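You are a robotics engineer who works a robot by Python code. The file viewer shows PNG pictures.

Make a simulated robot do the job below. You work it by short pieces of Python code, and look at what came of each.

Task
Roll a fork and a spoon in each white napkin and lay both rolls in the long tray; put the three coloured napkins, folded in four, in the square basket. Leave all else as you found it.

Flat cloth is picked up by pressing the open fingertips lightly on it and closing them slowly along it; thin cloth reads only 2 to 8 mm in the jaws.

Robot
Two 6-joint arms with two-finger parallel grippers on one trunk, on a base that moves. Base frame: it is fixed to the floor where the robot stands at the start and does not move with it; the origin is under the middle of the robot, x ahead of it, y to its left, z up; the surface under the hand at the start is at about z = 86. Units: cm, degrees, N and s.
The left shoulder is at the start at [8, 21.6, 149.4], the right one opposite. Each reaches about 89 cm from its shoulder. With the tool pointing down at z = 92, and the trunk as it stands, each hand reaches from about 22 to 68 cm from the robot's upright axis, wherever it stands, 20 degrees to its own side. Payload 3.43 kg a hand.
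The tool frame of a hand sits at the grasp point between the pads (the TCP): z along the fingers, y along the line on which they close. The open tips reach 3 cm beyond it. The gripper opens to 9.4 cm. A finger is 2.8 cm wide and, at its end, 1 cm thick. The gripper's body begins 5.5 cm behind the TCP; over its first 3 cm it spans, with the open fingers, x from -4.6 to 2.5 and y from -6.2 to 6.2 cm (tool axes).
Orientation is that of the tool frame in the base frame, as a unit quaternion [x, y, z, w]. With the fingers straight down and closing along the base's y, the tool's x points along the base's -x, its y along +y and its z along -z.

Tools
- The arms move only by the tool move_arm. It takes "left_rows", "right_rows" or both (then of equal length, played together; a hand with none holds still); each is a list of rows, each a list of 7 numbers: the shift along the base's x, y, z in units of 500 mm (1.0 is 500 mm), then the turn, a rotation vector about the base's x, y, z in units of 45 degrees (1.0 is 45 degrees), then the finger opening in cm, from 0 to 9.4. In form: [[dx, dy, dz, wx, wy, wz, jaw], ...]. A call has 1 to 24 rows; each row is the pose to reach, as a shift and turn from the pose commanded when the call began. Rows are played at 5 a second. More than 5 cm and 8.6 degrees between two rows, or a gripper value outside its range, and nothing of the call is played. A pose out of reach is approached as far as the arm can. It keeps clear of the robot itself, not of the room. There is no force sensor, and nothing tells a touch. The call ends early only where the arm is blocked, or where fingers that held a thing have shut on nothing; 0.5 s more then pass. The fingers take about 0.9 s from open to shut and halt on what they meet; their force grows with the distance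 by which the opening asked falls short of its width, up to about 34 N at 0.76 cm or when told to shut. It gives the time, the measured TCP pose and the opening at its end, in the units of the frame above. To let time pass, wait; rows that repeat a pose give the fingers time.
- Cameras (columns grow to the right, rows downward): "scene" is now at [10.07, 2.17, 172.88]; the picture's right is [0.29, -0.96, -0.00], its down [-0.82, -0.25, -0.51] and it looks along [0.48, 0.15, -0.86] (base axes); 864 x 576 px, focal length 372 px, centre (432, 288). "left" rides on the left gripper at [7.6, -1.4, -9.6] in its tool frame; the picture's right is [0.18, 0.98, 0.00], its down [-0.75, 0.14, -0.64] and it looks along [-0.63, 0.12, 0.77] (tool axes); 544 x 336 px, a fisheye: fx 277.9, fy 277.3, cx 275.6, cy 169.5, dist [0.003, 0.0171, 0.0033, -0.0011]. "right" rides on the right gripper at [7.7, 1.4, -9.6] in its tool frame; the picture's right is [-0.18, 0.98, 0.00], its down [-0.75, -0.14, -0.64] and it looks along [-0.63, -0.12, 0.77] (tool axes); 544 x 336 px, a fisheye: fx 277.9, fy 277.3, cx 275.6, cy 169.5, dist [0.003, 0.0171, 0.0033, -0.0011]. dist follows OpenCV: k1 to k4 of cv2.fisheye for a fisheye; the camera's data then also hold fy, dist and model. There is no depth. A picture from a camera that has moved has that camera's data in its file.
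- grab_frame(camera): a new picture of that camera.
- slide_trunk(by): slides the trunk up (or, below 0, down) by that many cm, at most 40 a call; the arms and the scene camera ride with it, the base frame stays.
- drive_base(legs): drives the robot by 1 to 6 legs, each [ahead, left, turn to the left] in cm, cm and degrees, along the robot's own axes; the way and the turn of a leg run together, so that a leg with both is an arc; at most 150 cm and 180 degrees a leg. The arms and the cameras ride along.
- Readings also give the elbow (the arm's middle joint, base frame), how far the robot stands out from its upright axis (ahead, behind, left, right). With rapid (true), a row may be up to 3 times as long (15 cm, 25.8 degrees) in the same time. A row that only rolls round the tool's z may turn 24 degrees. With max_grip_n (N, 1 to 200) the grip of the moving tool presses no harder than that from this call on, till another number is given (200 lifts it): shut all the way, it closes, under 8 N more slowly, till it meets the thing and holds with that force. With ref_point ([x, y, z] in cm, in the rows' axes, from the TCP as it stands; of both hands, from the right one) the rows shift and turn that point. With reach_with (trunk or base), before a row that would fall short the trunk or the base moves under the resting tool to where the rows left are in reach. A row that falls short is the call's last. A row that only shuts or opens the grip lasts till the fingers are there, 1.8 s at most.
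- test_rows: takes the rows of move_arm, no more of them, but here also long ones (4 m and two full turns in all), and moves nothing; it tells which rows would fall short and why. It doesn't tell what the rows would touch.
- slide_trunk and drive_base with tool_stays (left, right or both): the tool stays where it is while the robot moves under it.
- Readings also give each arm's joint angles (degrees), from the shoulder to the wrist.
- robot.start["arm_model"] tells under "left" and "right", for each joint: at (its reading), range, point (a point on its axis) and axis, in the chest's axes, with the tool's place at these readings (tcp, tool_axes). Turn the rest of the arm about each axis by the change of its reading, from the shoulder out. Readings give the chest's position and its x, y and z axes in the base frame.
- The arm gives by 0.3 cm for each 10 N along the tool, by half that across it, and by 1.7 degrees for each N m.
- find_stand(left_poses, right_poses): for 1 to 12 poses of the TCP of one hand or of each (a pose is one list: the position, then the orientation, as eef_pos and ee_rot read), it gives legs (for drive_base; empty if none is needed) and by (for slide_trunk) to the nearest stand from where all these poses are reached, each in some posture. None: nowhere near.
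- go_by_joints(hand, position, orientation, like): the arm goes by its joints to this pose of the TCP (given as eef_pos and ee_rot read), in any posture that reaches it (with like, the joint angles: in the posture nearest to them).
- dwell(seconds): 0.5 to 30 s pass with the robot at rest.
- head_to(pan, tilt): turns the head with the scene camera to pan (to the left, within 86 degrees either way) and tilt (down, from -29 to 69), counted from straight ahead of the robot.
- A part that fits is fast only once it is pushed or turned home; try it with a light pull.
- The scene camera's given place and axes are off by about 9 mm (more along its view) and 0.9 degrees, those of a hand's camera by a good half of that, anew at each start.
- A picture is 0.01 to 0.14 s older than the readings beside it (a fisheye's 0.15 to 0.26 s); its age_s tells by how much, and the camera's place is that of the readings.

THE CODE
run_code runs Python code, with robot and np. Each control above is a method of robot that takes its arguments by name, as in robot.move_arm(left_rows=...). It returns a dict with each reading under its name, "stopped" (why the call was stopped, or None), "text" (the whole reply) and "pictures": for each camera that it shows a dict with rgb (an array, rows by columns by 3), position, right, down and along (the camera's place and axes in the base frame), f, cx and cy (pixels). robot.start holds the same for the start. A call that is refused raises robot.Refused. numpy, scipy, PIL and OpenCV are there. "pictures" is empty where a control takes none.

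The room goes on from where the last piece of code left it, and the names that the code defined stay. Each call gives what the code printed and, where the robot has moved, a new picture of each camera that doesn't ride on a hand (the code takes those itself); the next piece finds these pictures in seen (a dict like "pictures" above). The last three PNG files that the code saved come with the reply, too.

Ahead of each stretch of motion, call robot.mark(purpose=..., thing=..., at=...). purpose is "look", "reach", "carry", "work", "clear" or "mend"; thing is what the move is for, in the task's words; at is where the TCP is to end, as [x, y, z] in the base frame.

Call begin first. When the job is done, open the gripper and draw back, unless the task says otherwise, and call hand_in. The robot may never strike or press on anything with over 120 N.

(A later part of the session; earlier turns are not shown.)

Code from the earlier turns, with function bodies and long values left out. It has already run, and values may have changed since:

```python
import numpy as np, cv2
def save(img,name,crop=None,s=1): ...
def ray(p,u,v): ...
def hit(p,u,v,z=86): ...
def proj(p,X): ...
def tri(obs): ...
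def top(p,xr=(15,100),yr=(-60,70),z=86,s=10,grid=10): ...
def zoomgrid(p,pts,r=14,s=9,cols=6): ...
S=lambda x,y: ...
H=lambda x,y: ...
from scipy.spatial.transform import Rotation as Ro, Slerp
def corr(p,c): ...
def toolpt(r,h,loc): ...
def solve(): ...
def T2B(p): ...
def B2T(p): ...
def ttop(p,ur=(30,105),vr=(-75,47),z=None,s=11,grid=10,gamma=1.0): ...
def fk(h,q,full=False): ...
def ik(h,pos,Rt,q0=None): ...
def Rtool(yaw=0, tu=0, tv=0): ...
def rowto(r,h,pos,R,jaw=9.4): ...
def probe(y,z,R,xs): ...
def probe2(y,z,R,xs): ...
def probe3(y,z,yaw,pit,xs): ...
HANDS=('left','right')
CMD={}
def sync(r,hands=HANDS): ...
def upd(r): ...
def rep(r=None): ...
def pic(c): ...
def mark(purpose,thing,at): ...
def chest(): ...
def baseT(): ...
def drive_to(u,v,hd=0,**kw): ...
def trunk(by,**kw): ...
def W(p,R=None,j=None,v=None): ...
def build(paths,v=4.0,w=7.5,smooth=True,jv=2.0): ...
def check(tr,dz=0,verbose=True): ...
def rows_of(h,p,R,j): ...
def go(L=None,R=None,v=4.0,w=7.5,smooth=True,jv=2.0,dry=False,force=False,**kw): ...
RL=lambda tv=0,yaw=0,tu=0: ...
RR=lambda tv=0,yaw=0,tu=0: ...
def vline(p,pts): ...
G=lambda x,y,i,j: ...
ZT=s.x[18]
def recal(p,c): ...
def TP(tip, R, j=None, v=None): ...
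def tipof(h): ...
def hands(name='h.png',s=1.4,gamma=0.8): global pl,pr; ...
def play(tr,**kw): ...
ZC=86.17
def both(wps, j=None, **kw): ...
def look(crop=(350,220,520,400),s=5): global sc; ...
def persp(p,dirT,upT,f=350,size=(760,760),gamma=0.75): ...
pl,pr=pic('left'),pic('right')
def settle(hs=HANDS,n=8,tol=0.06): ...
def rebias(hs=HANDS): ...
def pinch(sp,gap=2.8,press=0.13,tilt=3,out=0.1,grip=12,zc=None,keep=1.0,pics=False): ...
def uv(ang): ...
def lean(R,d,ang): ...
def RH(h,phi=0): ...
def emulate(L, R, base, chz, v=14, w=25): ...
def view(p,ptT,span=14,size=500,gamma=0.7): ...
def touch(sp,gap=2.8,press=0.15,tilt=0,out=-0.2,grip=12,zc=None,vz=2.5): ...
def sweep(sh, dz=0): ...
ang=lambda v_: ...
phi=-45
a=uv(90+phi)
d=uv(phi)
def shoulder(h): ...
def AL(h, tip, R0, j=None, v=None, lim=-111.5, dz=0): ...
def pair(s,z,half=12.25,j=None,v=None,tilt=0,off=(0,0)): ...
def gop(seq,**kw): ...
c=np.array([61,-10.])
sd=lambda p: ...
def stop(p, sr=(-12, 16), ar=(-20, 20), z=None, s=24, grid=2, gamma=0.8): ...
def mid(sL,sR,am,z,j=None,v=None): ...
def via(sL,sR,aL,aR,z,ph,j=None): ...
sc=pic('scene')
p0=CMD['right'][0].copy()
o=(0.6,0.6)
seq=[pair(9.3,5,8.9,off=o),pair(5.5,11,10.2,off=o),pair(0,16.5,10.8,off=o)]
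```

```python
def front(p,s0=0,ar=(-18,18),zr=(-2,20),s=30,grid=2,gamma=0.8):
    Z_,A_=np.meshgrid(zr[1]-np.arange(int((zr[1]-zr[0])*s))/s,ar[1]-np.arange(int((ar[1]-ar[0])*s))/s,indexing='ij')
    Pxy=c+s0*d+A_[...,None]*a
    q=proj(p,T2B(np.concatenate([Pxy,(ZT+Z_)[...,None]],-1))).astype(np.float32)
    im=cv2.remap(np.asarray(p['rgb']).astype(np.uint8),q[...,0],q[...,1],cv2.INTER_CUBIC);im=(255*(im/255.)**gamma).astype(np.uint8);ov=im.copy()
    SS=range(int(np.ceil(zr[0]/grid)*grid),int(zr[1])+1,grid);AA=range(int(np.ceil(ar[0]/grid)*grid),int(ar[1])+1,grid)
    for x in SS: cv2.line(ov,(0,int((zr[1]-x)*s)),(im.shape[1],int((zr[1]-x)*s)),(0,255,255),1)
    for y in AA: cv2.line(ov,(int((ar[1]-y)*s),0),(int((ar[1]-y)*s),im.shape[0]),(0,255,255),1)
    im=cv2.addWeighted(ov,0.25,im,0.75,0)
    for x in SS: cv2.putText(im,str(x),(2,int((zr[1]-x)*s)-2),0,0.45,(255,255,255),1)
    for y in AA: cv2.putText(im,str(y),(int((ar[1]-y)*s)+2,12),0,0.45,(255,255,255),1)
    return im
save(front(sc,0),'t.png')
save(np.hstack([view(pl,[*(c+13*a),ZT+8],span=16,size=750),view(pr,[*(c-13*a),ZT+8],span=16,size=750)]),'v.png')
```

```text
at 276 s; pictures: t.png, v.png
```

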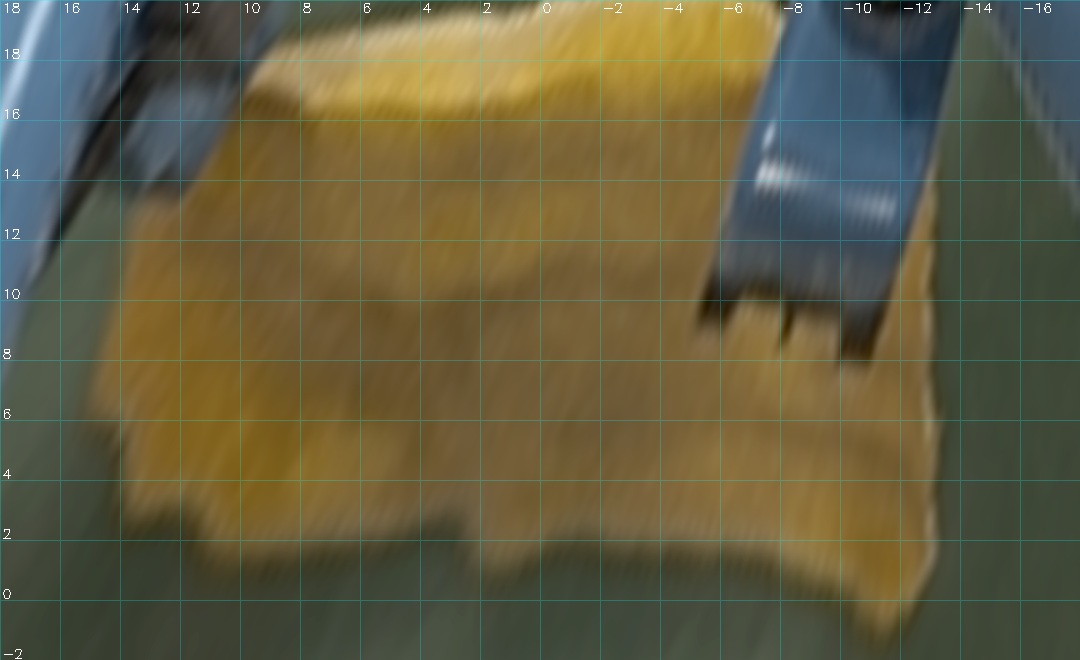

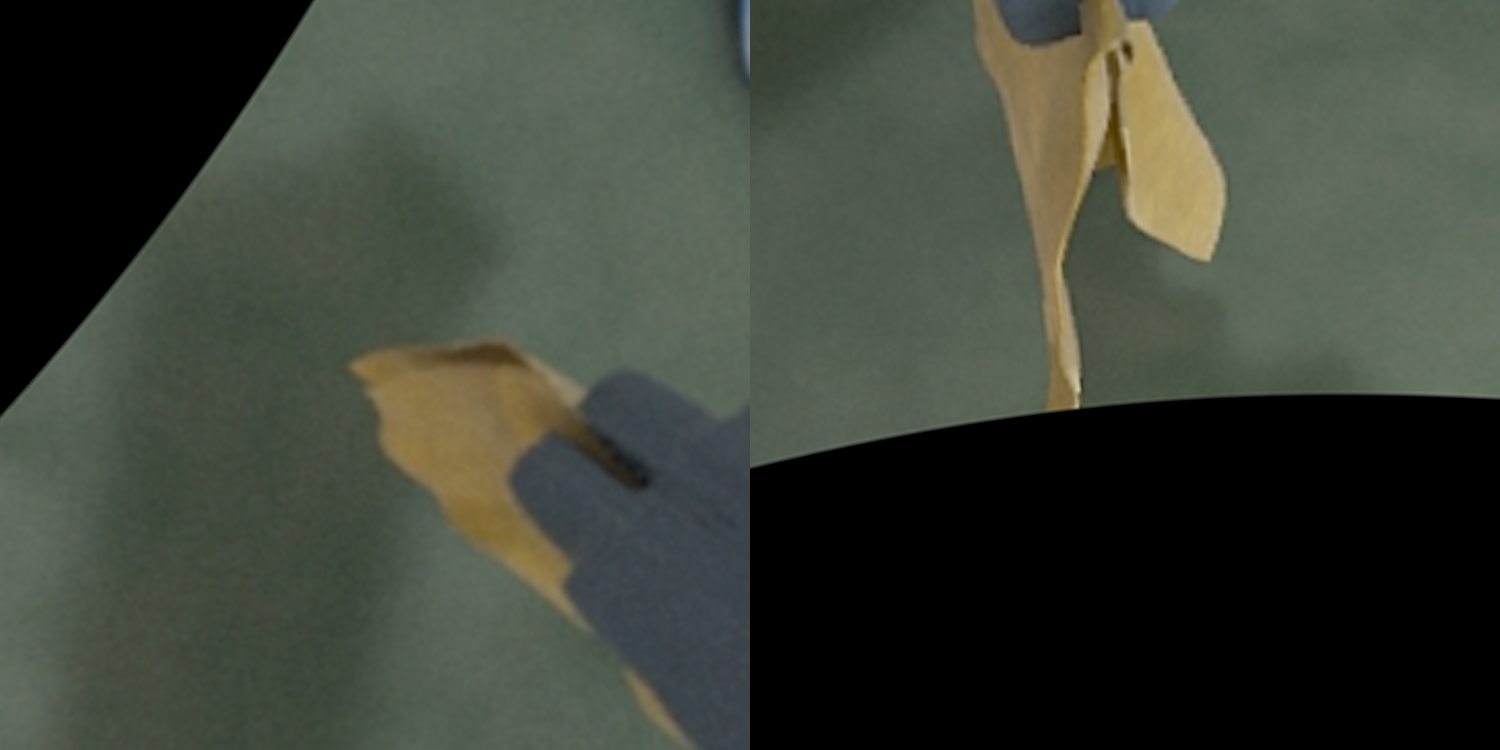

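```python
mark('mend','yellow napkin',CMD['left'][0])
S=[(7,1.5),(2,-0.5),(-5,1.5),(1,-0.5),(7,1.5),(1,-0.5),(0,0),(0,0)]
tr={h:(np.array([CMD[h][0]+np.r_[s_*d,z_] for s_,z_ in S]),Ro.concatenate([CMD[h][1]]*len(S)),np.zeros(len(S))) for h in HANDS}
print(check(tr))
```

```text
left rows 8 ik err 0.31 at 2 qmin [ -17.   14.    0.   90.   -1. -115. -125.] qmax [  -9.   29.    0.  114.    1. -107. -118.] elbow z 110.2
right rows 8 ik err 0.0 at 2 qmin [ -37.   -3.    0.  127.   -3. -114.  -28.] qmax [ -15.    3.    0.  134.    4. -109.  -10.] elbow z 108.0
False
at 276 s; pictures: none, as the robot has not moved
```

```python
S=[(4,0.5),(11,1.5),(5,-0.5),(-1.5,0.7),(5,-0.5),(11,1.5),(5,-0.5),(0,0),(0,0)]
tr={h:(np.array([CMD[h][0]+np.r_[s_*d,z_] for s_,z_ in S]),Ro.concatenate([CMD[h][1]]*len(S)),np.zeros(len(S))) for h in HANDS}
ok=check(tr);print(ok)
if ok:
    play(tr,rapid=True);rep()
    look((330,180,560,380),4.5)
    save(front(sc,0),'t.png')
```

```text
left rows 9 ik err 0.0 at 3 qmin [ -19.   18.    0.   81.   -1. -113. -123.] qmax [ -12.   35.    0.  107.    0. -103. -116.] elbow z 111.1
right rows 9 ik err 0.0 at 7 qmin [ -30.   -2.    0.  123.   -1. -112.  -33.] qmax [  -9.    6.    0.  132.    6. -109.  -16.] elbow z 108.0
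True
left pos [ 68.44  -1.82 105.29] err [-0.01 -0.03 -0.05] rot err [ 0.3  0.2 -0.1] jaw 0.21 q [-13.1, 19.2, 0.0, 103.5, -0.1, -110.8, -121.7] elbow z 111.4
right pos [ 52.99 -17.66 105.23] err [ 0.03 -0.03 -0.03] rot err [0.1 0.4 0. ] jaw 0.3 q [-27.1, -2.3, 0.0, 130.6, 0.1, -110.5, -18.1] elbow z 108.0
t 279.5 base [ 13.2 -12.1] -0.1 chest [ 13.3 -12.2 144.4] stopped None
at 280 s; pictures: scene, h.png, s.png, t.png
```

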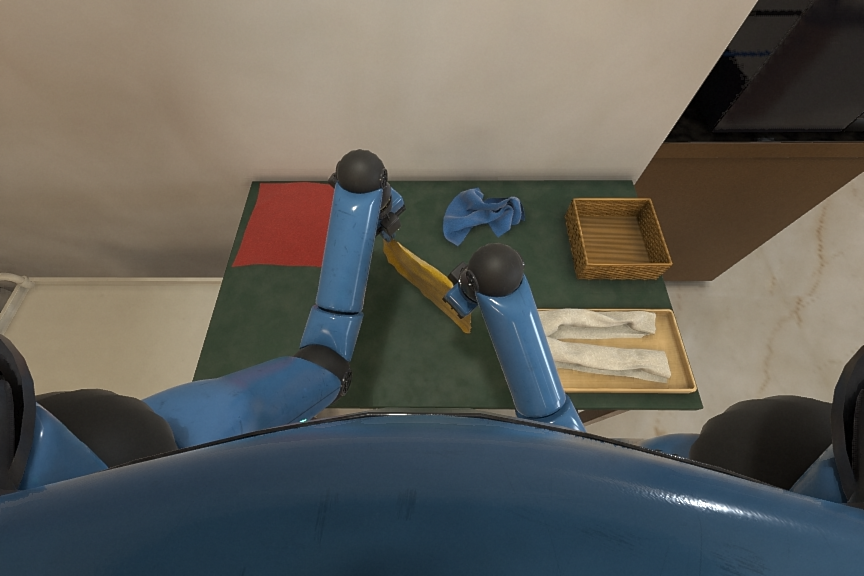

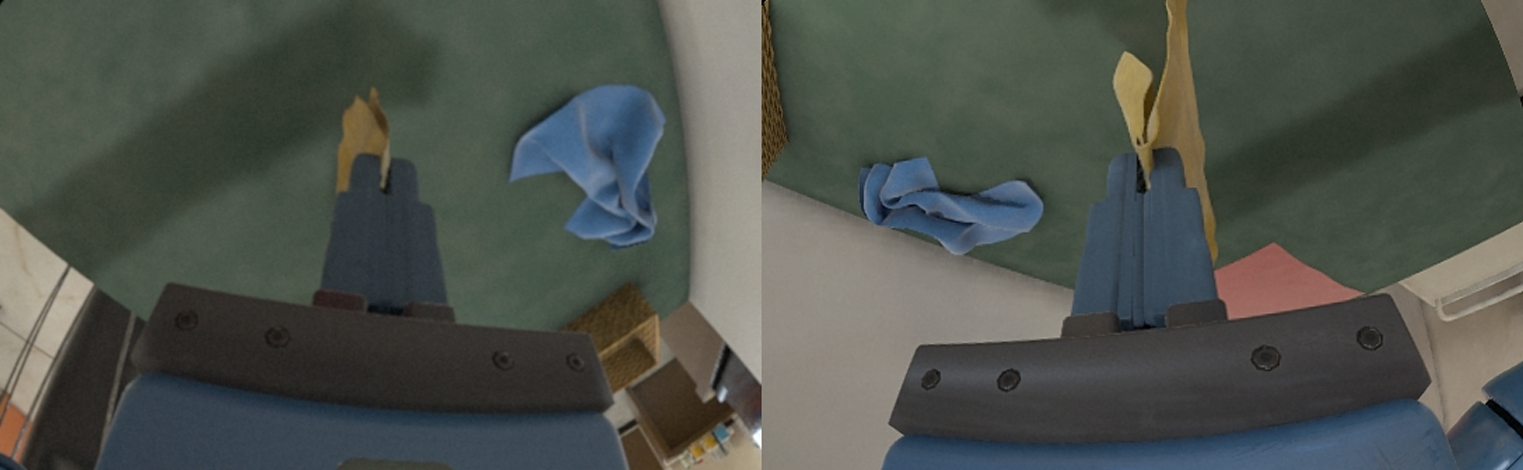

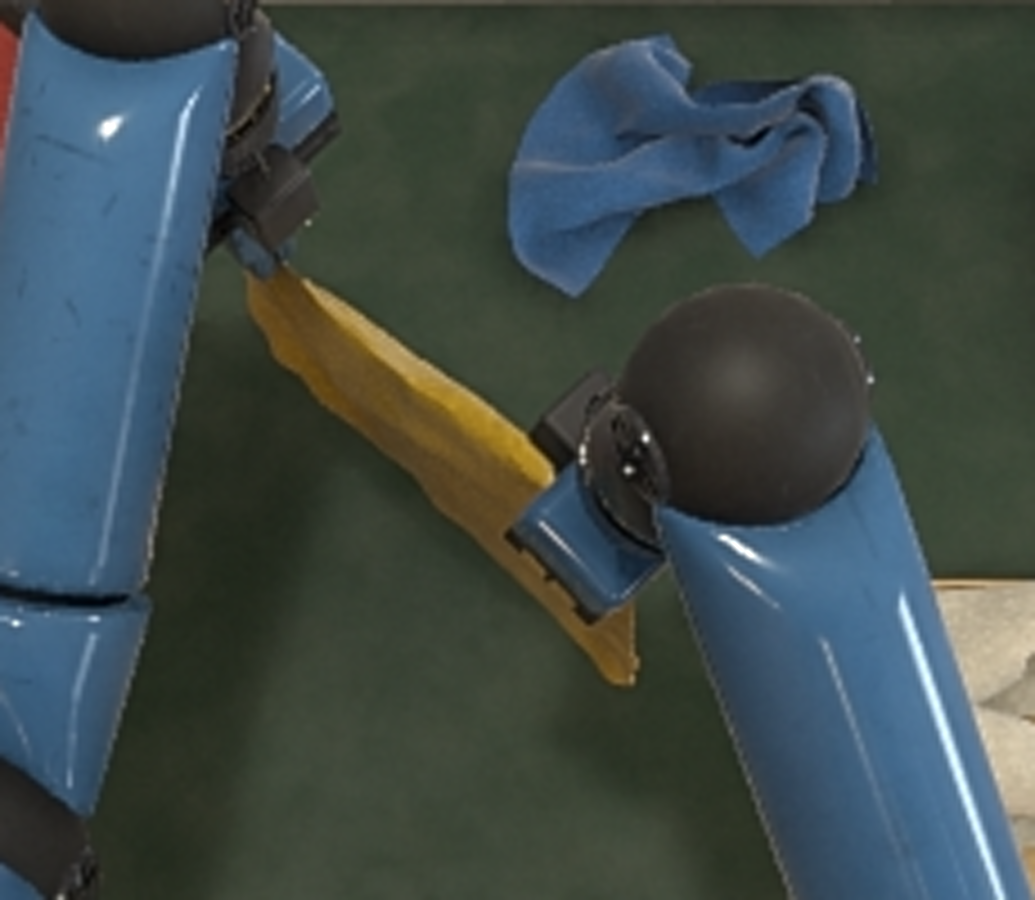

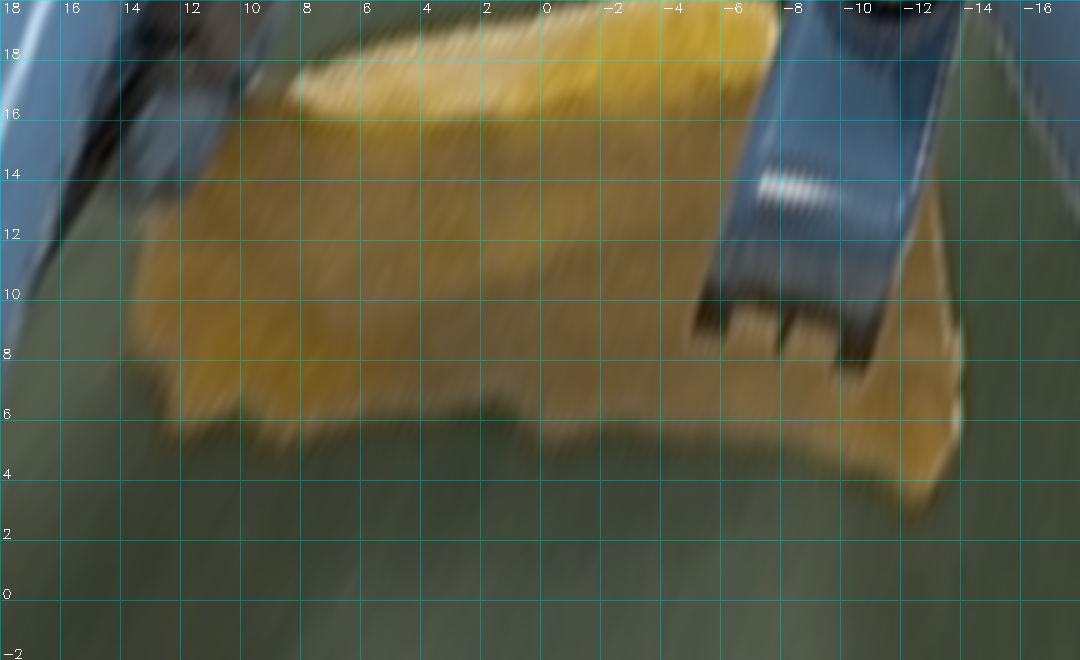

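```python
mark('mend','yellow napkin',[*(c+11.4*a+8.5*d),ZC+3.4])
seq=[pair(-4.5,14.6,10.9,off=o),pair(-4.5,13.2,10.9,off=o,v=1.0),pair(-3,11.3,10.9,off=o,v=1.6),pair(1,7.8,10.9,off=o,v=2),pair(5,4.0,10.9,off=o,v=2),pair(8.3,1.0,10.9,off=o,v=1.6),pair(8.6,0.7,10.9,off=o,v=0.5)]
gop(seq,v=2)
rep()
look((330,180,560,380),4.5)
save(np.hstack([stop(pl,(-8,14),(0,16),s=40,grid=1,gamma=0.7),stop(pr,(-8,14),(-16,0),s=40,grid=1,gamma=0.7)]),'t.png')
```

```text
left pos [74.99 -7.83 89.67] err [-0.22  0.12  0.07] rot err [-0.1 -0.3  0.3] jaw 0.21 q [-17.5, 38.6, 0.0, 43.1, 0.0, -81.5, -116.9] elbow z 118.4
right pos [ 59.67 -23.28  89.72] err [-0.13  0.08  0.12] rot err [-0.1 -0.3  0.1] jaw 0.3 q [-15.4, 6.9, 0.0, 92.1, -0.1, -98.9, -30.1] elbow z 108.9
t 284.3 base [ 13.1 -12.1] -0.1 chest [ 13.1 -12.  144.4] stopped None
at 284 s; pictures: scene, h.png, s.png, t.png
```

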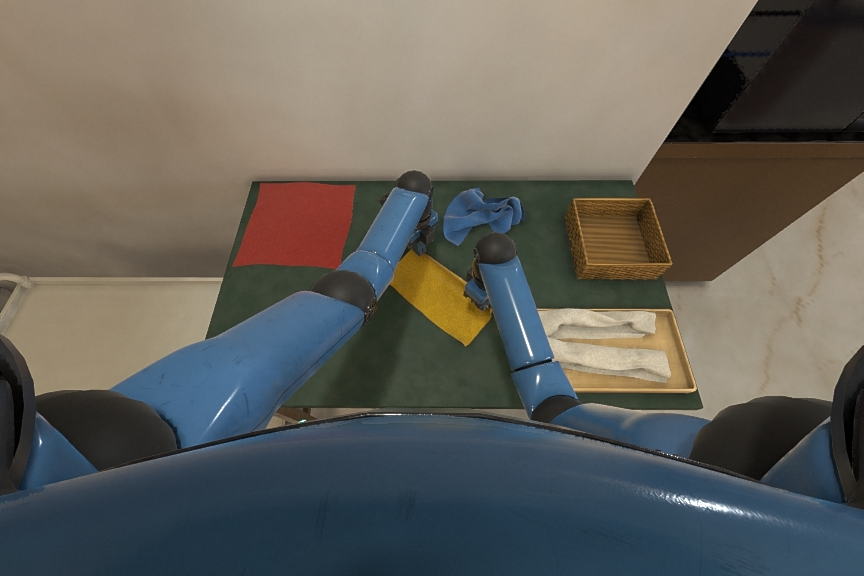

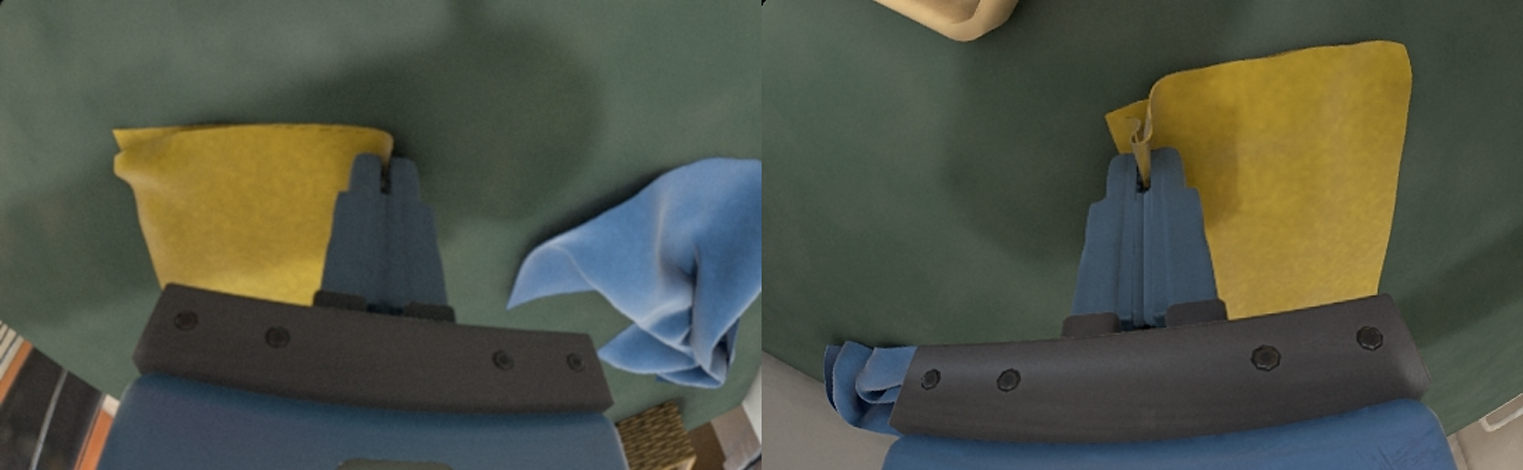

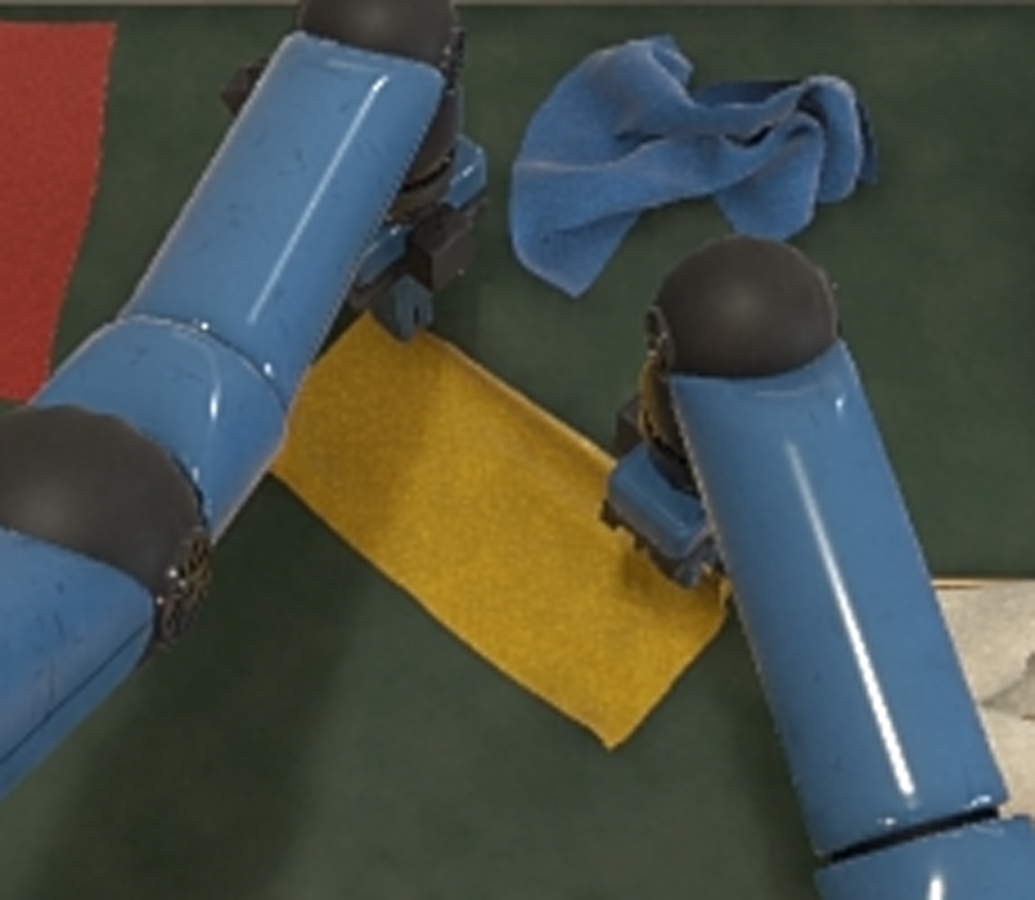

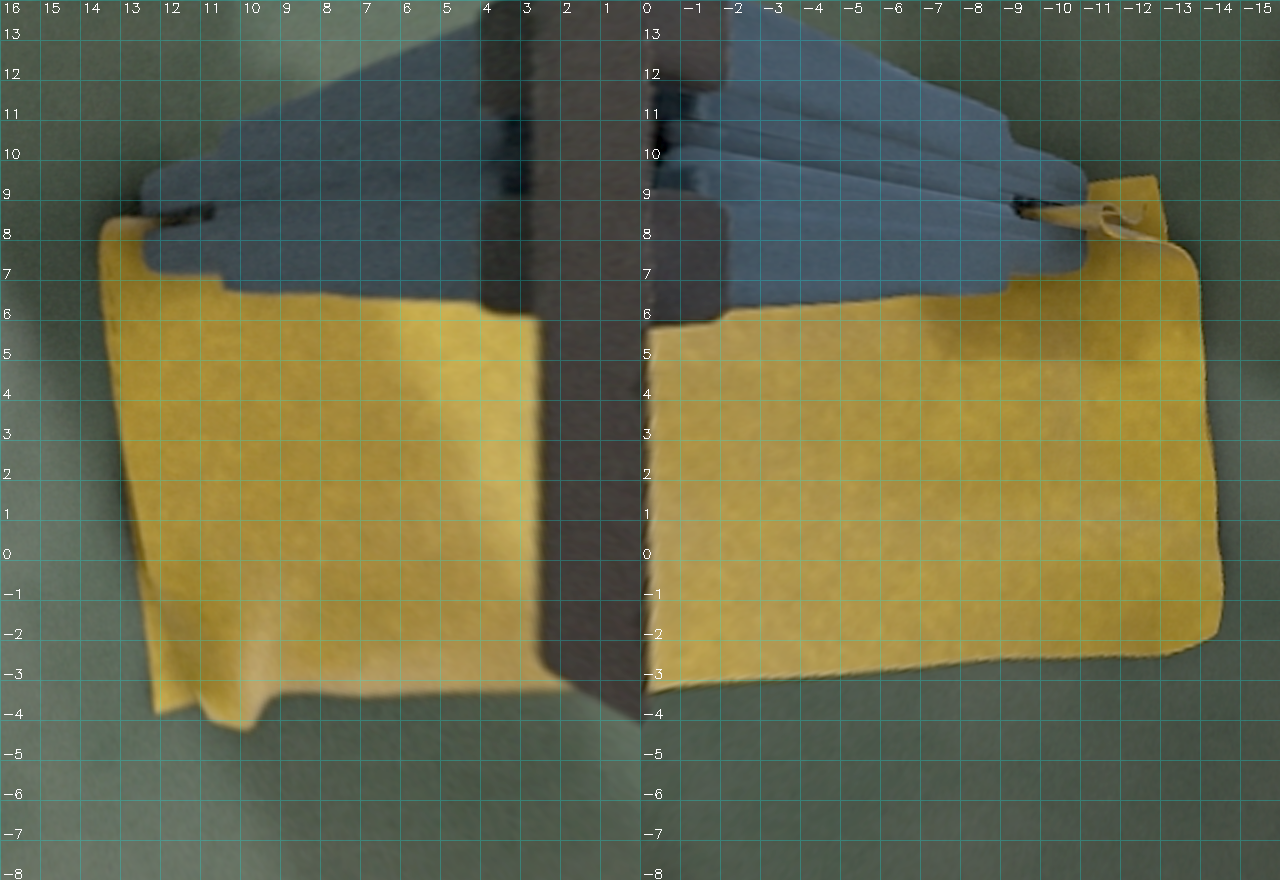

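```python
mark('mend','yellow napkin',[*(c+10.5*a+6*d),ZT+6])
seq=[pair(9.7,0.7,10.9,j=2.6,off=o,v=0.5),pair(9.7,3.5,10.9,j=2.6,off=o,v=1.5),pair(6.5,4.0,10.2,j=1.3,off=o,v=2)]
gop(seq,max_grip_n=200)
rep()
look((330,180,560,380),4.5)
save(np.hstack([stop(pl,(-8,14),(0,16),s=40,grid=1,gamma=0.7),stop(pr,(-8,14),(-16,0),s=40,grid=1,gamma=0.7)]),'t.png')
```

```text
left pos [73.28 -7.01 92.88] err [ 0.05 -0.05 -0.02] rot err [-0.2  0.2  0.3] jaw 1.32 q [-17.2, 32.7, 0.0, 59.5, 0.1, -92.3, -117.2] elbow z 115.9
right pos [ 58.8  -21.42  92.92] err [-0.01 -0.04  0.02] rot err [0.1 0.3 0.3] jaw 1.32 q [-18.3, 7.0, 0.0, 97.8, 0.1, -105.0, -27.2] elbow z 108.9
t 287.0 base [ 13.1 -12.1] -0.1 chest [ 13.2 -12.1 144.4] stopped None
at 287 s; pictures: scene, h.png, s.png, t.png
```

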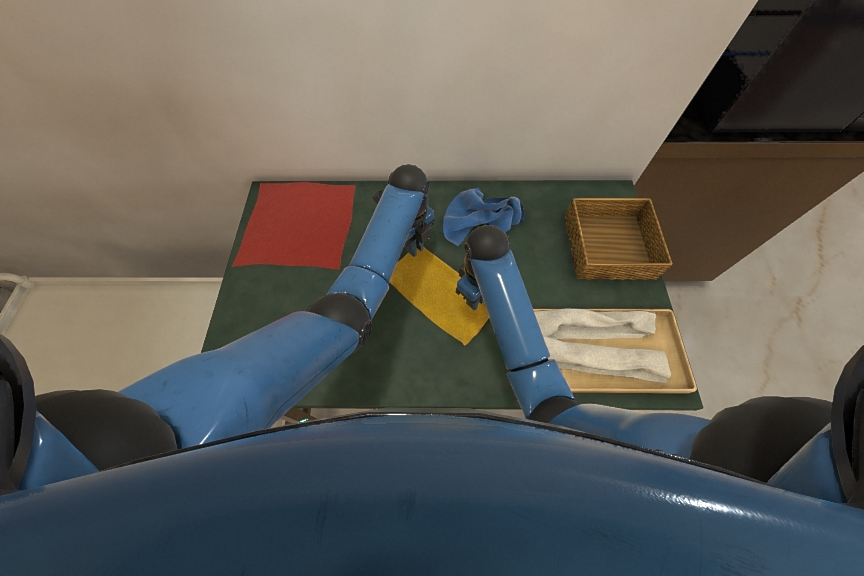

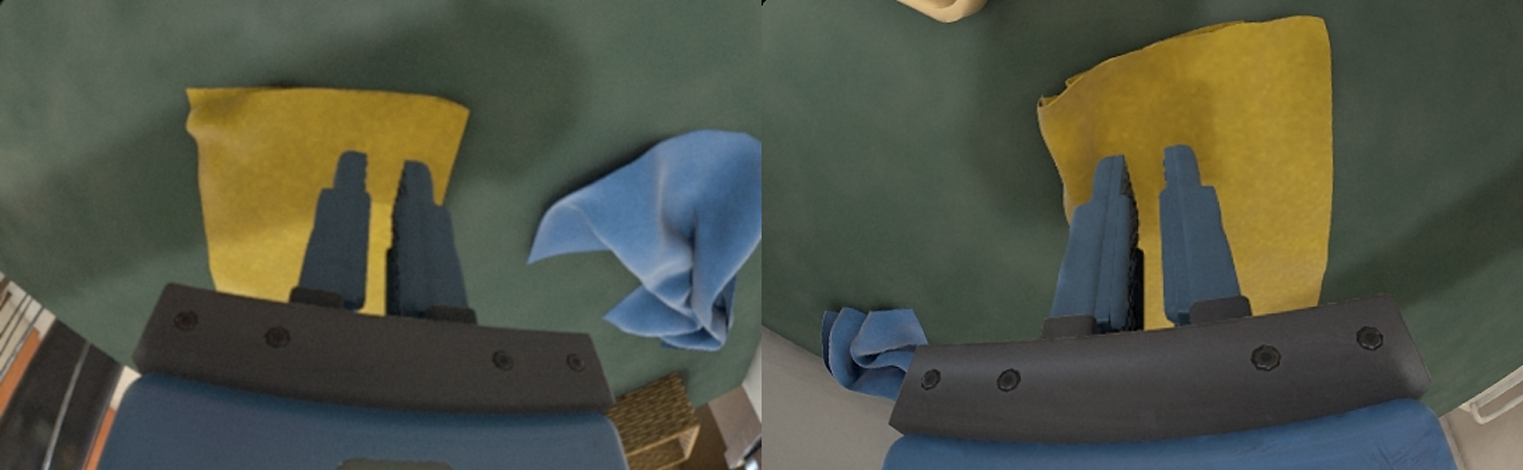

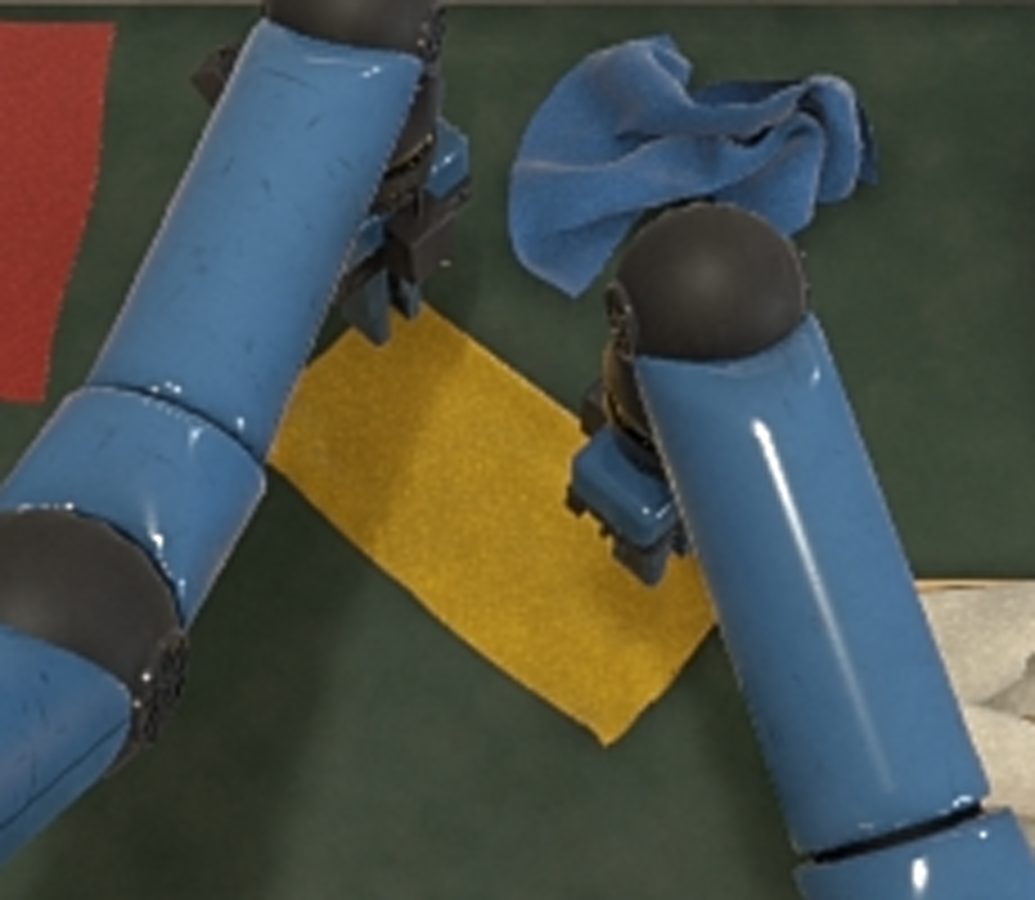

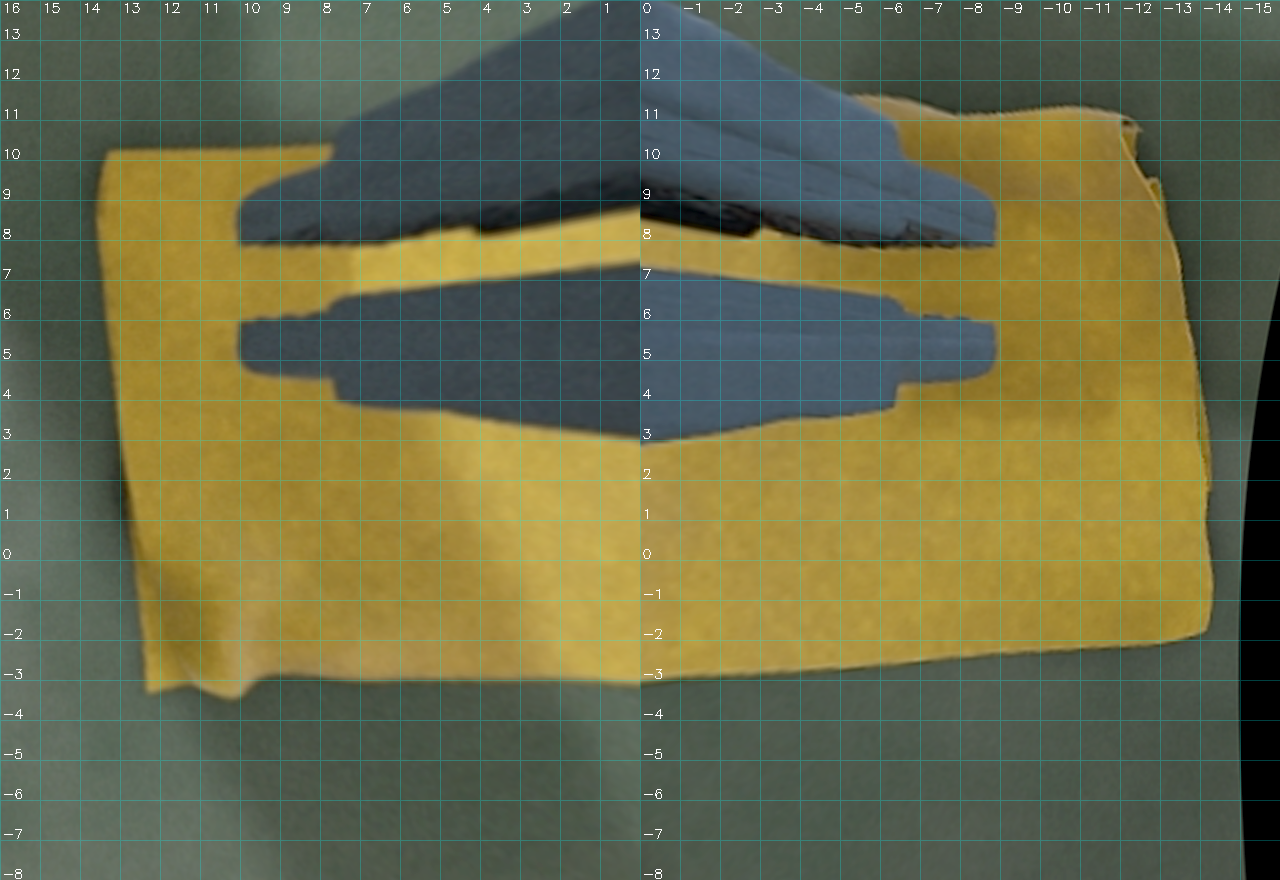

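```python
mark('work','yellow napkin',[*(c+10.5*a+8.2*d),ZC+3])
zz=86.10-ZT
seq=[pair(6.5,1.3,10.2,off=o,v=2),pair(6.5,zz,10.2,off=o,v=0.5)]
gop(seq,smooth=False);rep()
seq=[pair(8.2,zz,10.2,off=o,v=0.35)]
gop(seq,smooth=False);rep()
look((330,180,560,380),4.5)
save(np.hstack([stop(pl,(-8,14),(0,16),s=40,grid=1,gamma=0.7),stop(pr,(-8,14),(-16,0),s=40,grid=1,gamma=0.7)]),'t.png')
```

```text
left pos [73.3  -7.01 89.2 ] err [ 0.07 -0.05  0.1 ] rot err [-0.   0.1  0.3] jaw 1.32 q [-17.2, 34.1, 0.0, 50.3, 0.1, -84.4, -117.2] elbow z 116.5
right pos [ 58.81 -21.42  89.22] err [ 0.01 -0.03  0.12] rot err [0.1 0.  0.1] jaw 1.32 q [-18.2, 6.6, 0.0, 91.7, 0.1, -98.3, -27.2] elbow z 108.8
t 288.4 base [ 13.1 -12.1] -0.1 chest [ 13.1 -12.1 144.4] stopped None
left pos [74.46 -8.19 89.19] err [ 0.02 -0.03  0.09] rot err [-0.   0.1  0.3] jaw 1.32 q [-18.0, 38.1, 0.0, 43.2, 0.1, -81.4, -116.4] elbow z 118.2
right pos [ 59.98 -22.6   89.22] err [-0.03 -0.01  0.12] rot err [0.1 0.3 0.3] jaw 1.29 q [-16.1, 7.8, 0.0, 90.1, 0.1, -98.1, -29.3] elbow z 109.0
t 289.7 base [ 13.1 -12.1] -0.1 chest [ 13.1 -12.1 144.4] stopped None
at 290 s; pictures: scene, h.png, s.png, t.png
```

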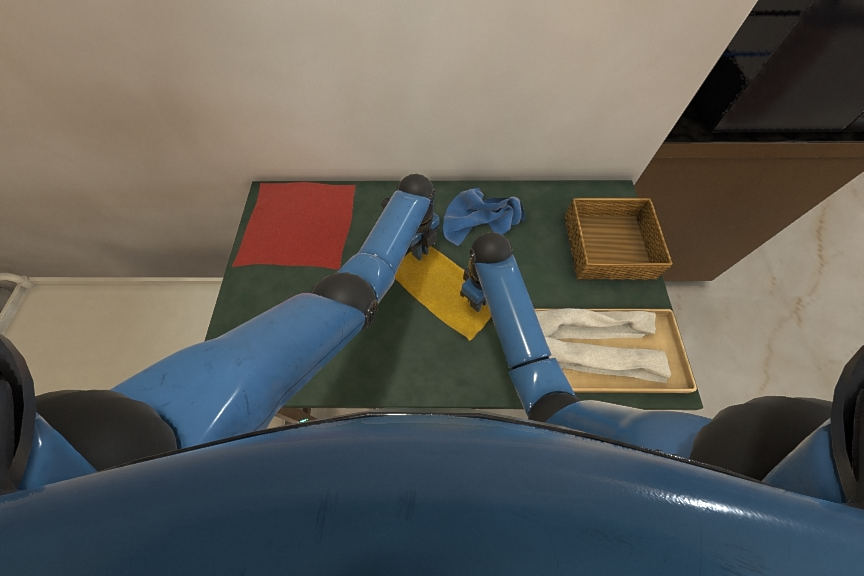

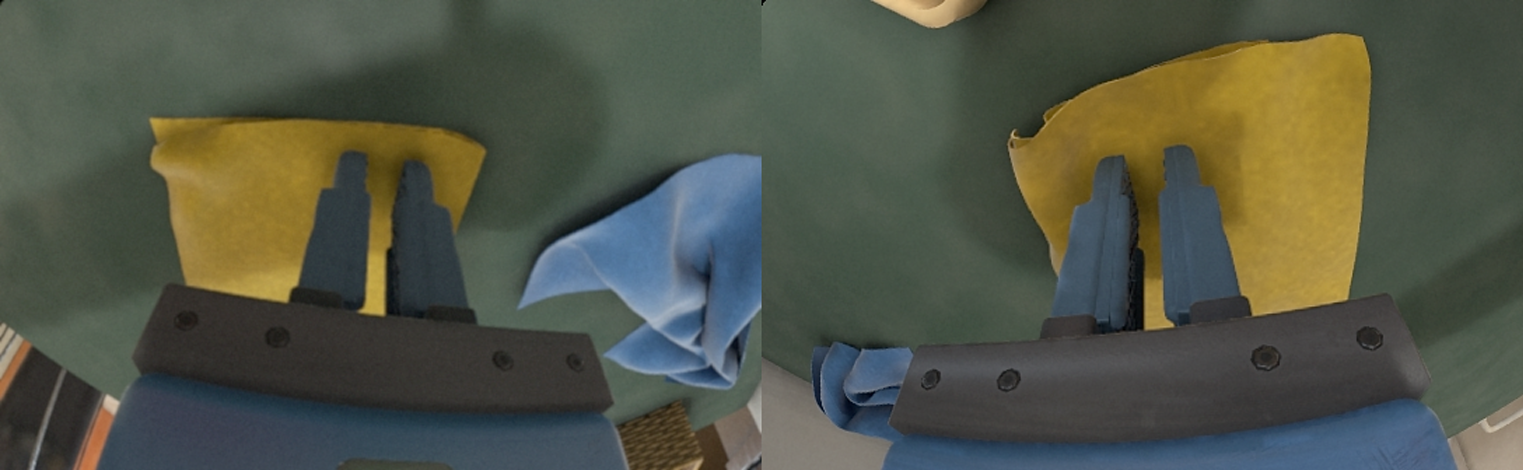

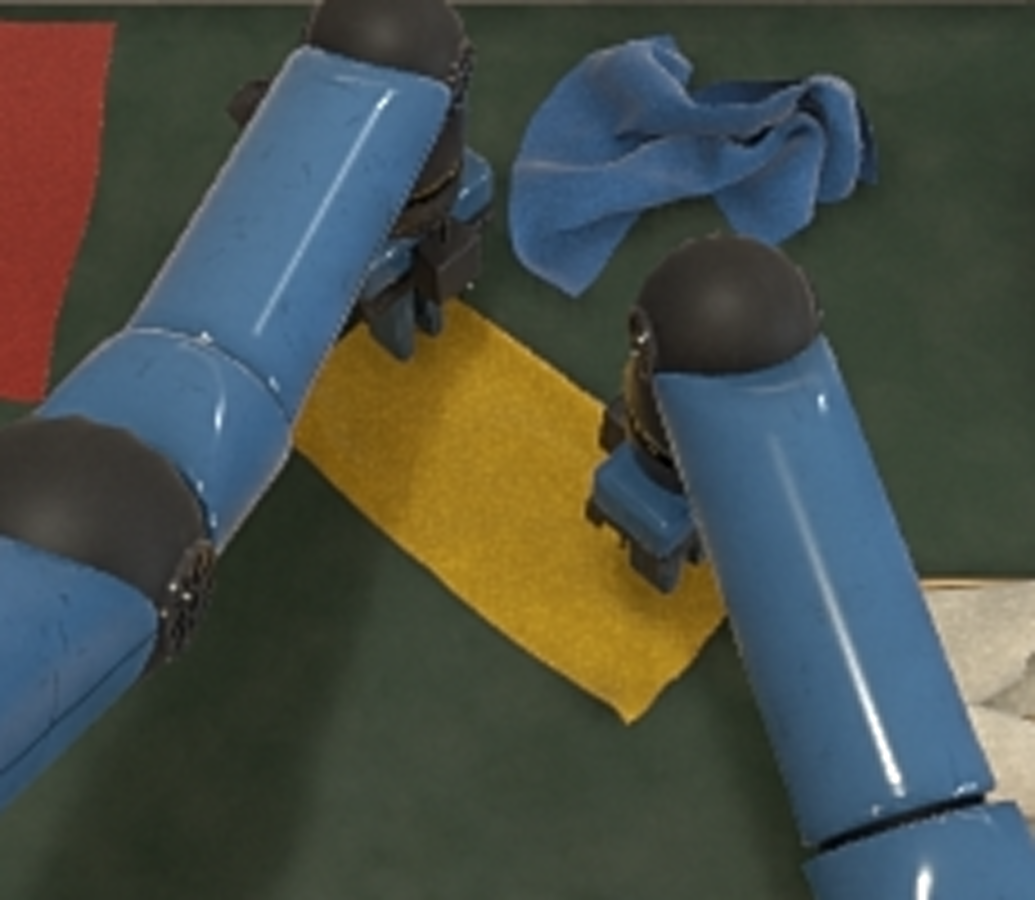

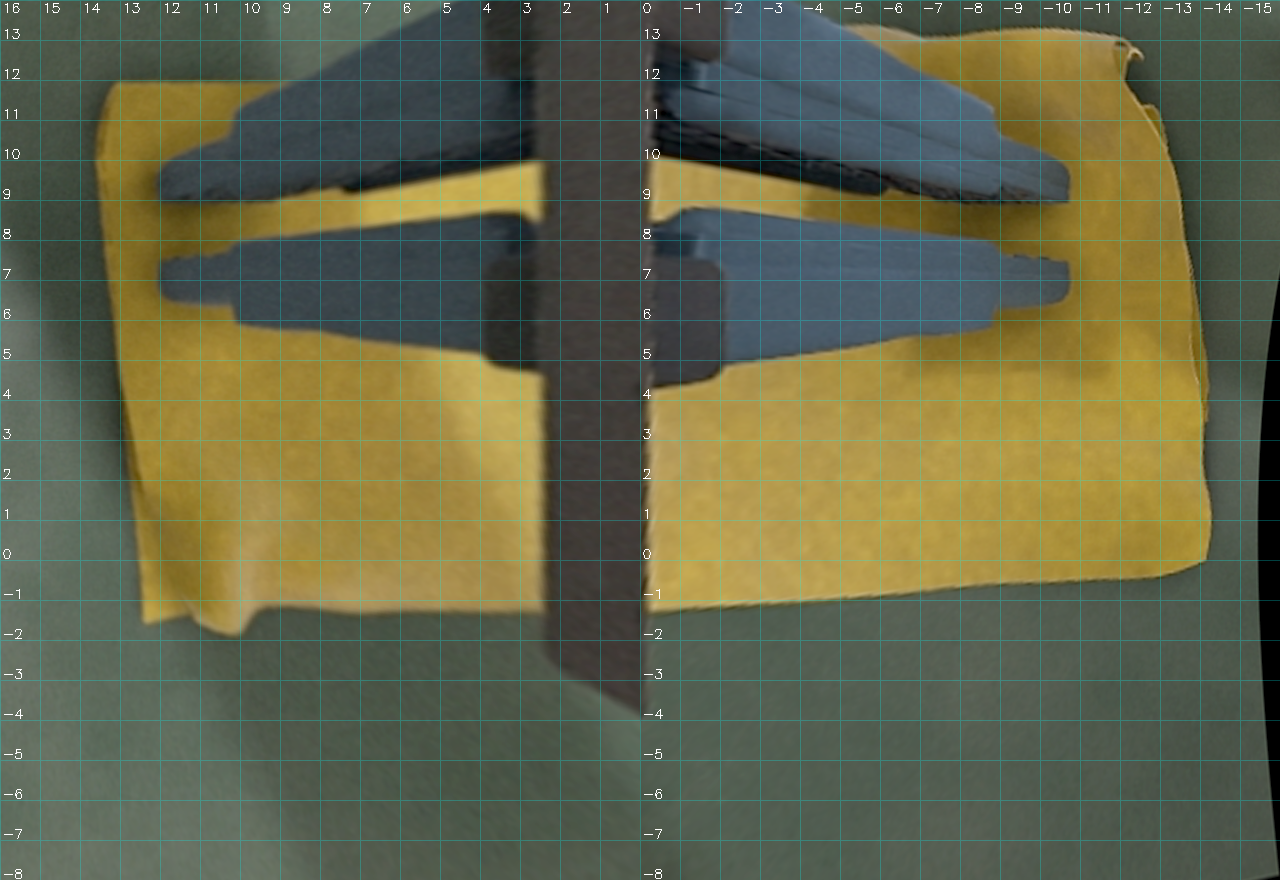

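```python
F0=(c.copy(),phi)
def frame(c_,ph):
    global c,phi,a,d
    c=np.array(c_,float);phi=ph;a=uv(ph+90);d=uv(ph)
def sa(p): p=np.array(p)[:2]-c;return np.round([p@d,p@a],2)
frame(c-0.87*a,-40)
print(sa(tipof('left')),sa(tipof('right')))
sL,aL=sa(tipof('left'));sR,aR=sa(tipof('right'))
mark('reach','yellow napkin',[*(c+12*d),ZC+3])
seq=[via(sL,sR,aL,aR,ZT+3,-45,None),via(1.5,12.5,6.0,-5.5,ZT+6,3,2.5),mid(-1.0,12,0,ZT+4.5,3.4)]
gop(seq)
rep()
look((330,180,560,380),4.5)
save(np.hstack([stop(pl,(-6,16),(-16,16),s=24,grid=1,gamma=0.7),stop(pr,(-6,16),(-16,16),s=24,grid=1,gamma=0.7)]),'t.png')
```

```text
[ 9.19 10.91] [ 7.41 -9.41]
left pos [59.68 -9.97 93.35] err [ 0.06  0.01 -0.05] rot err [0.2 0.1 0.1] jaw 3.42 q [-26.6, 12.3, 0.0, 91.7, -0.1, -104.1, -13.1] elbow z 109.8
right pos [ 69.62 -18.35  93.42] err [ 0.04 -0.02  0.02] rot err [-0.3  0.3  0.1] jaw 3.42 q [-17.9, 25.7, 0.0, 72.0, -0.2, -98.0, -122.5] elbow z 113.4
t 293.0 base [ 13.1 -12.1] -0.1 chest [ 13.2 -12.1 144.4] stopped None
at 293 s; pictures: scene, h.png, s.png, t.png
```

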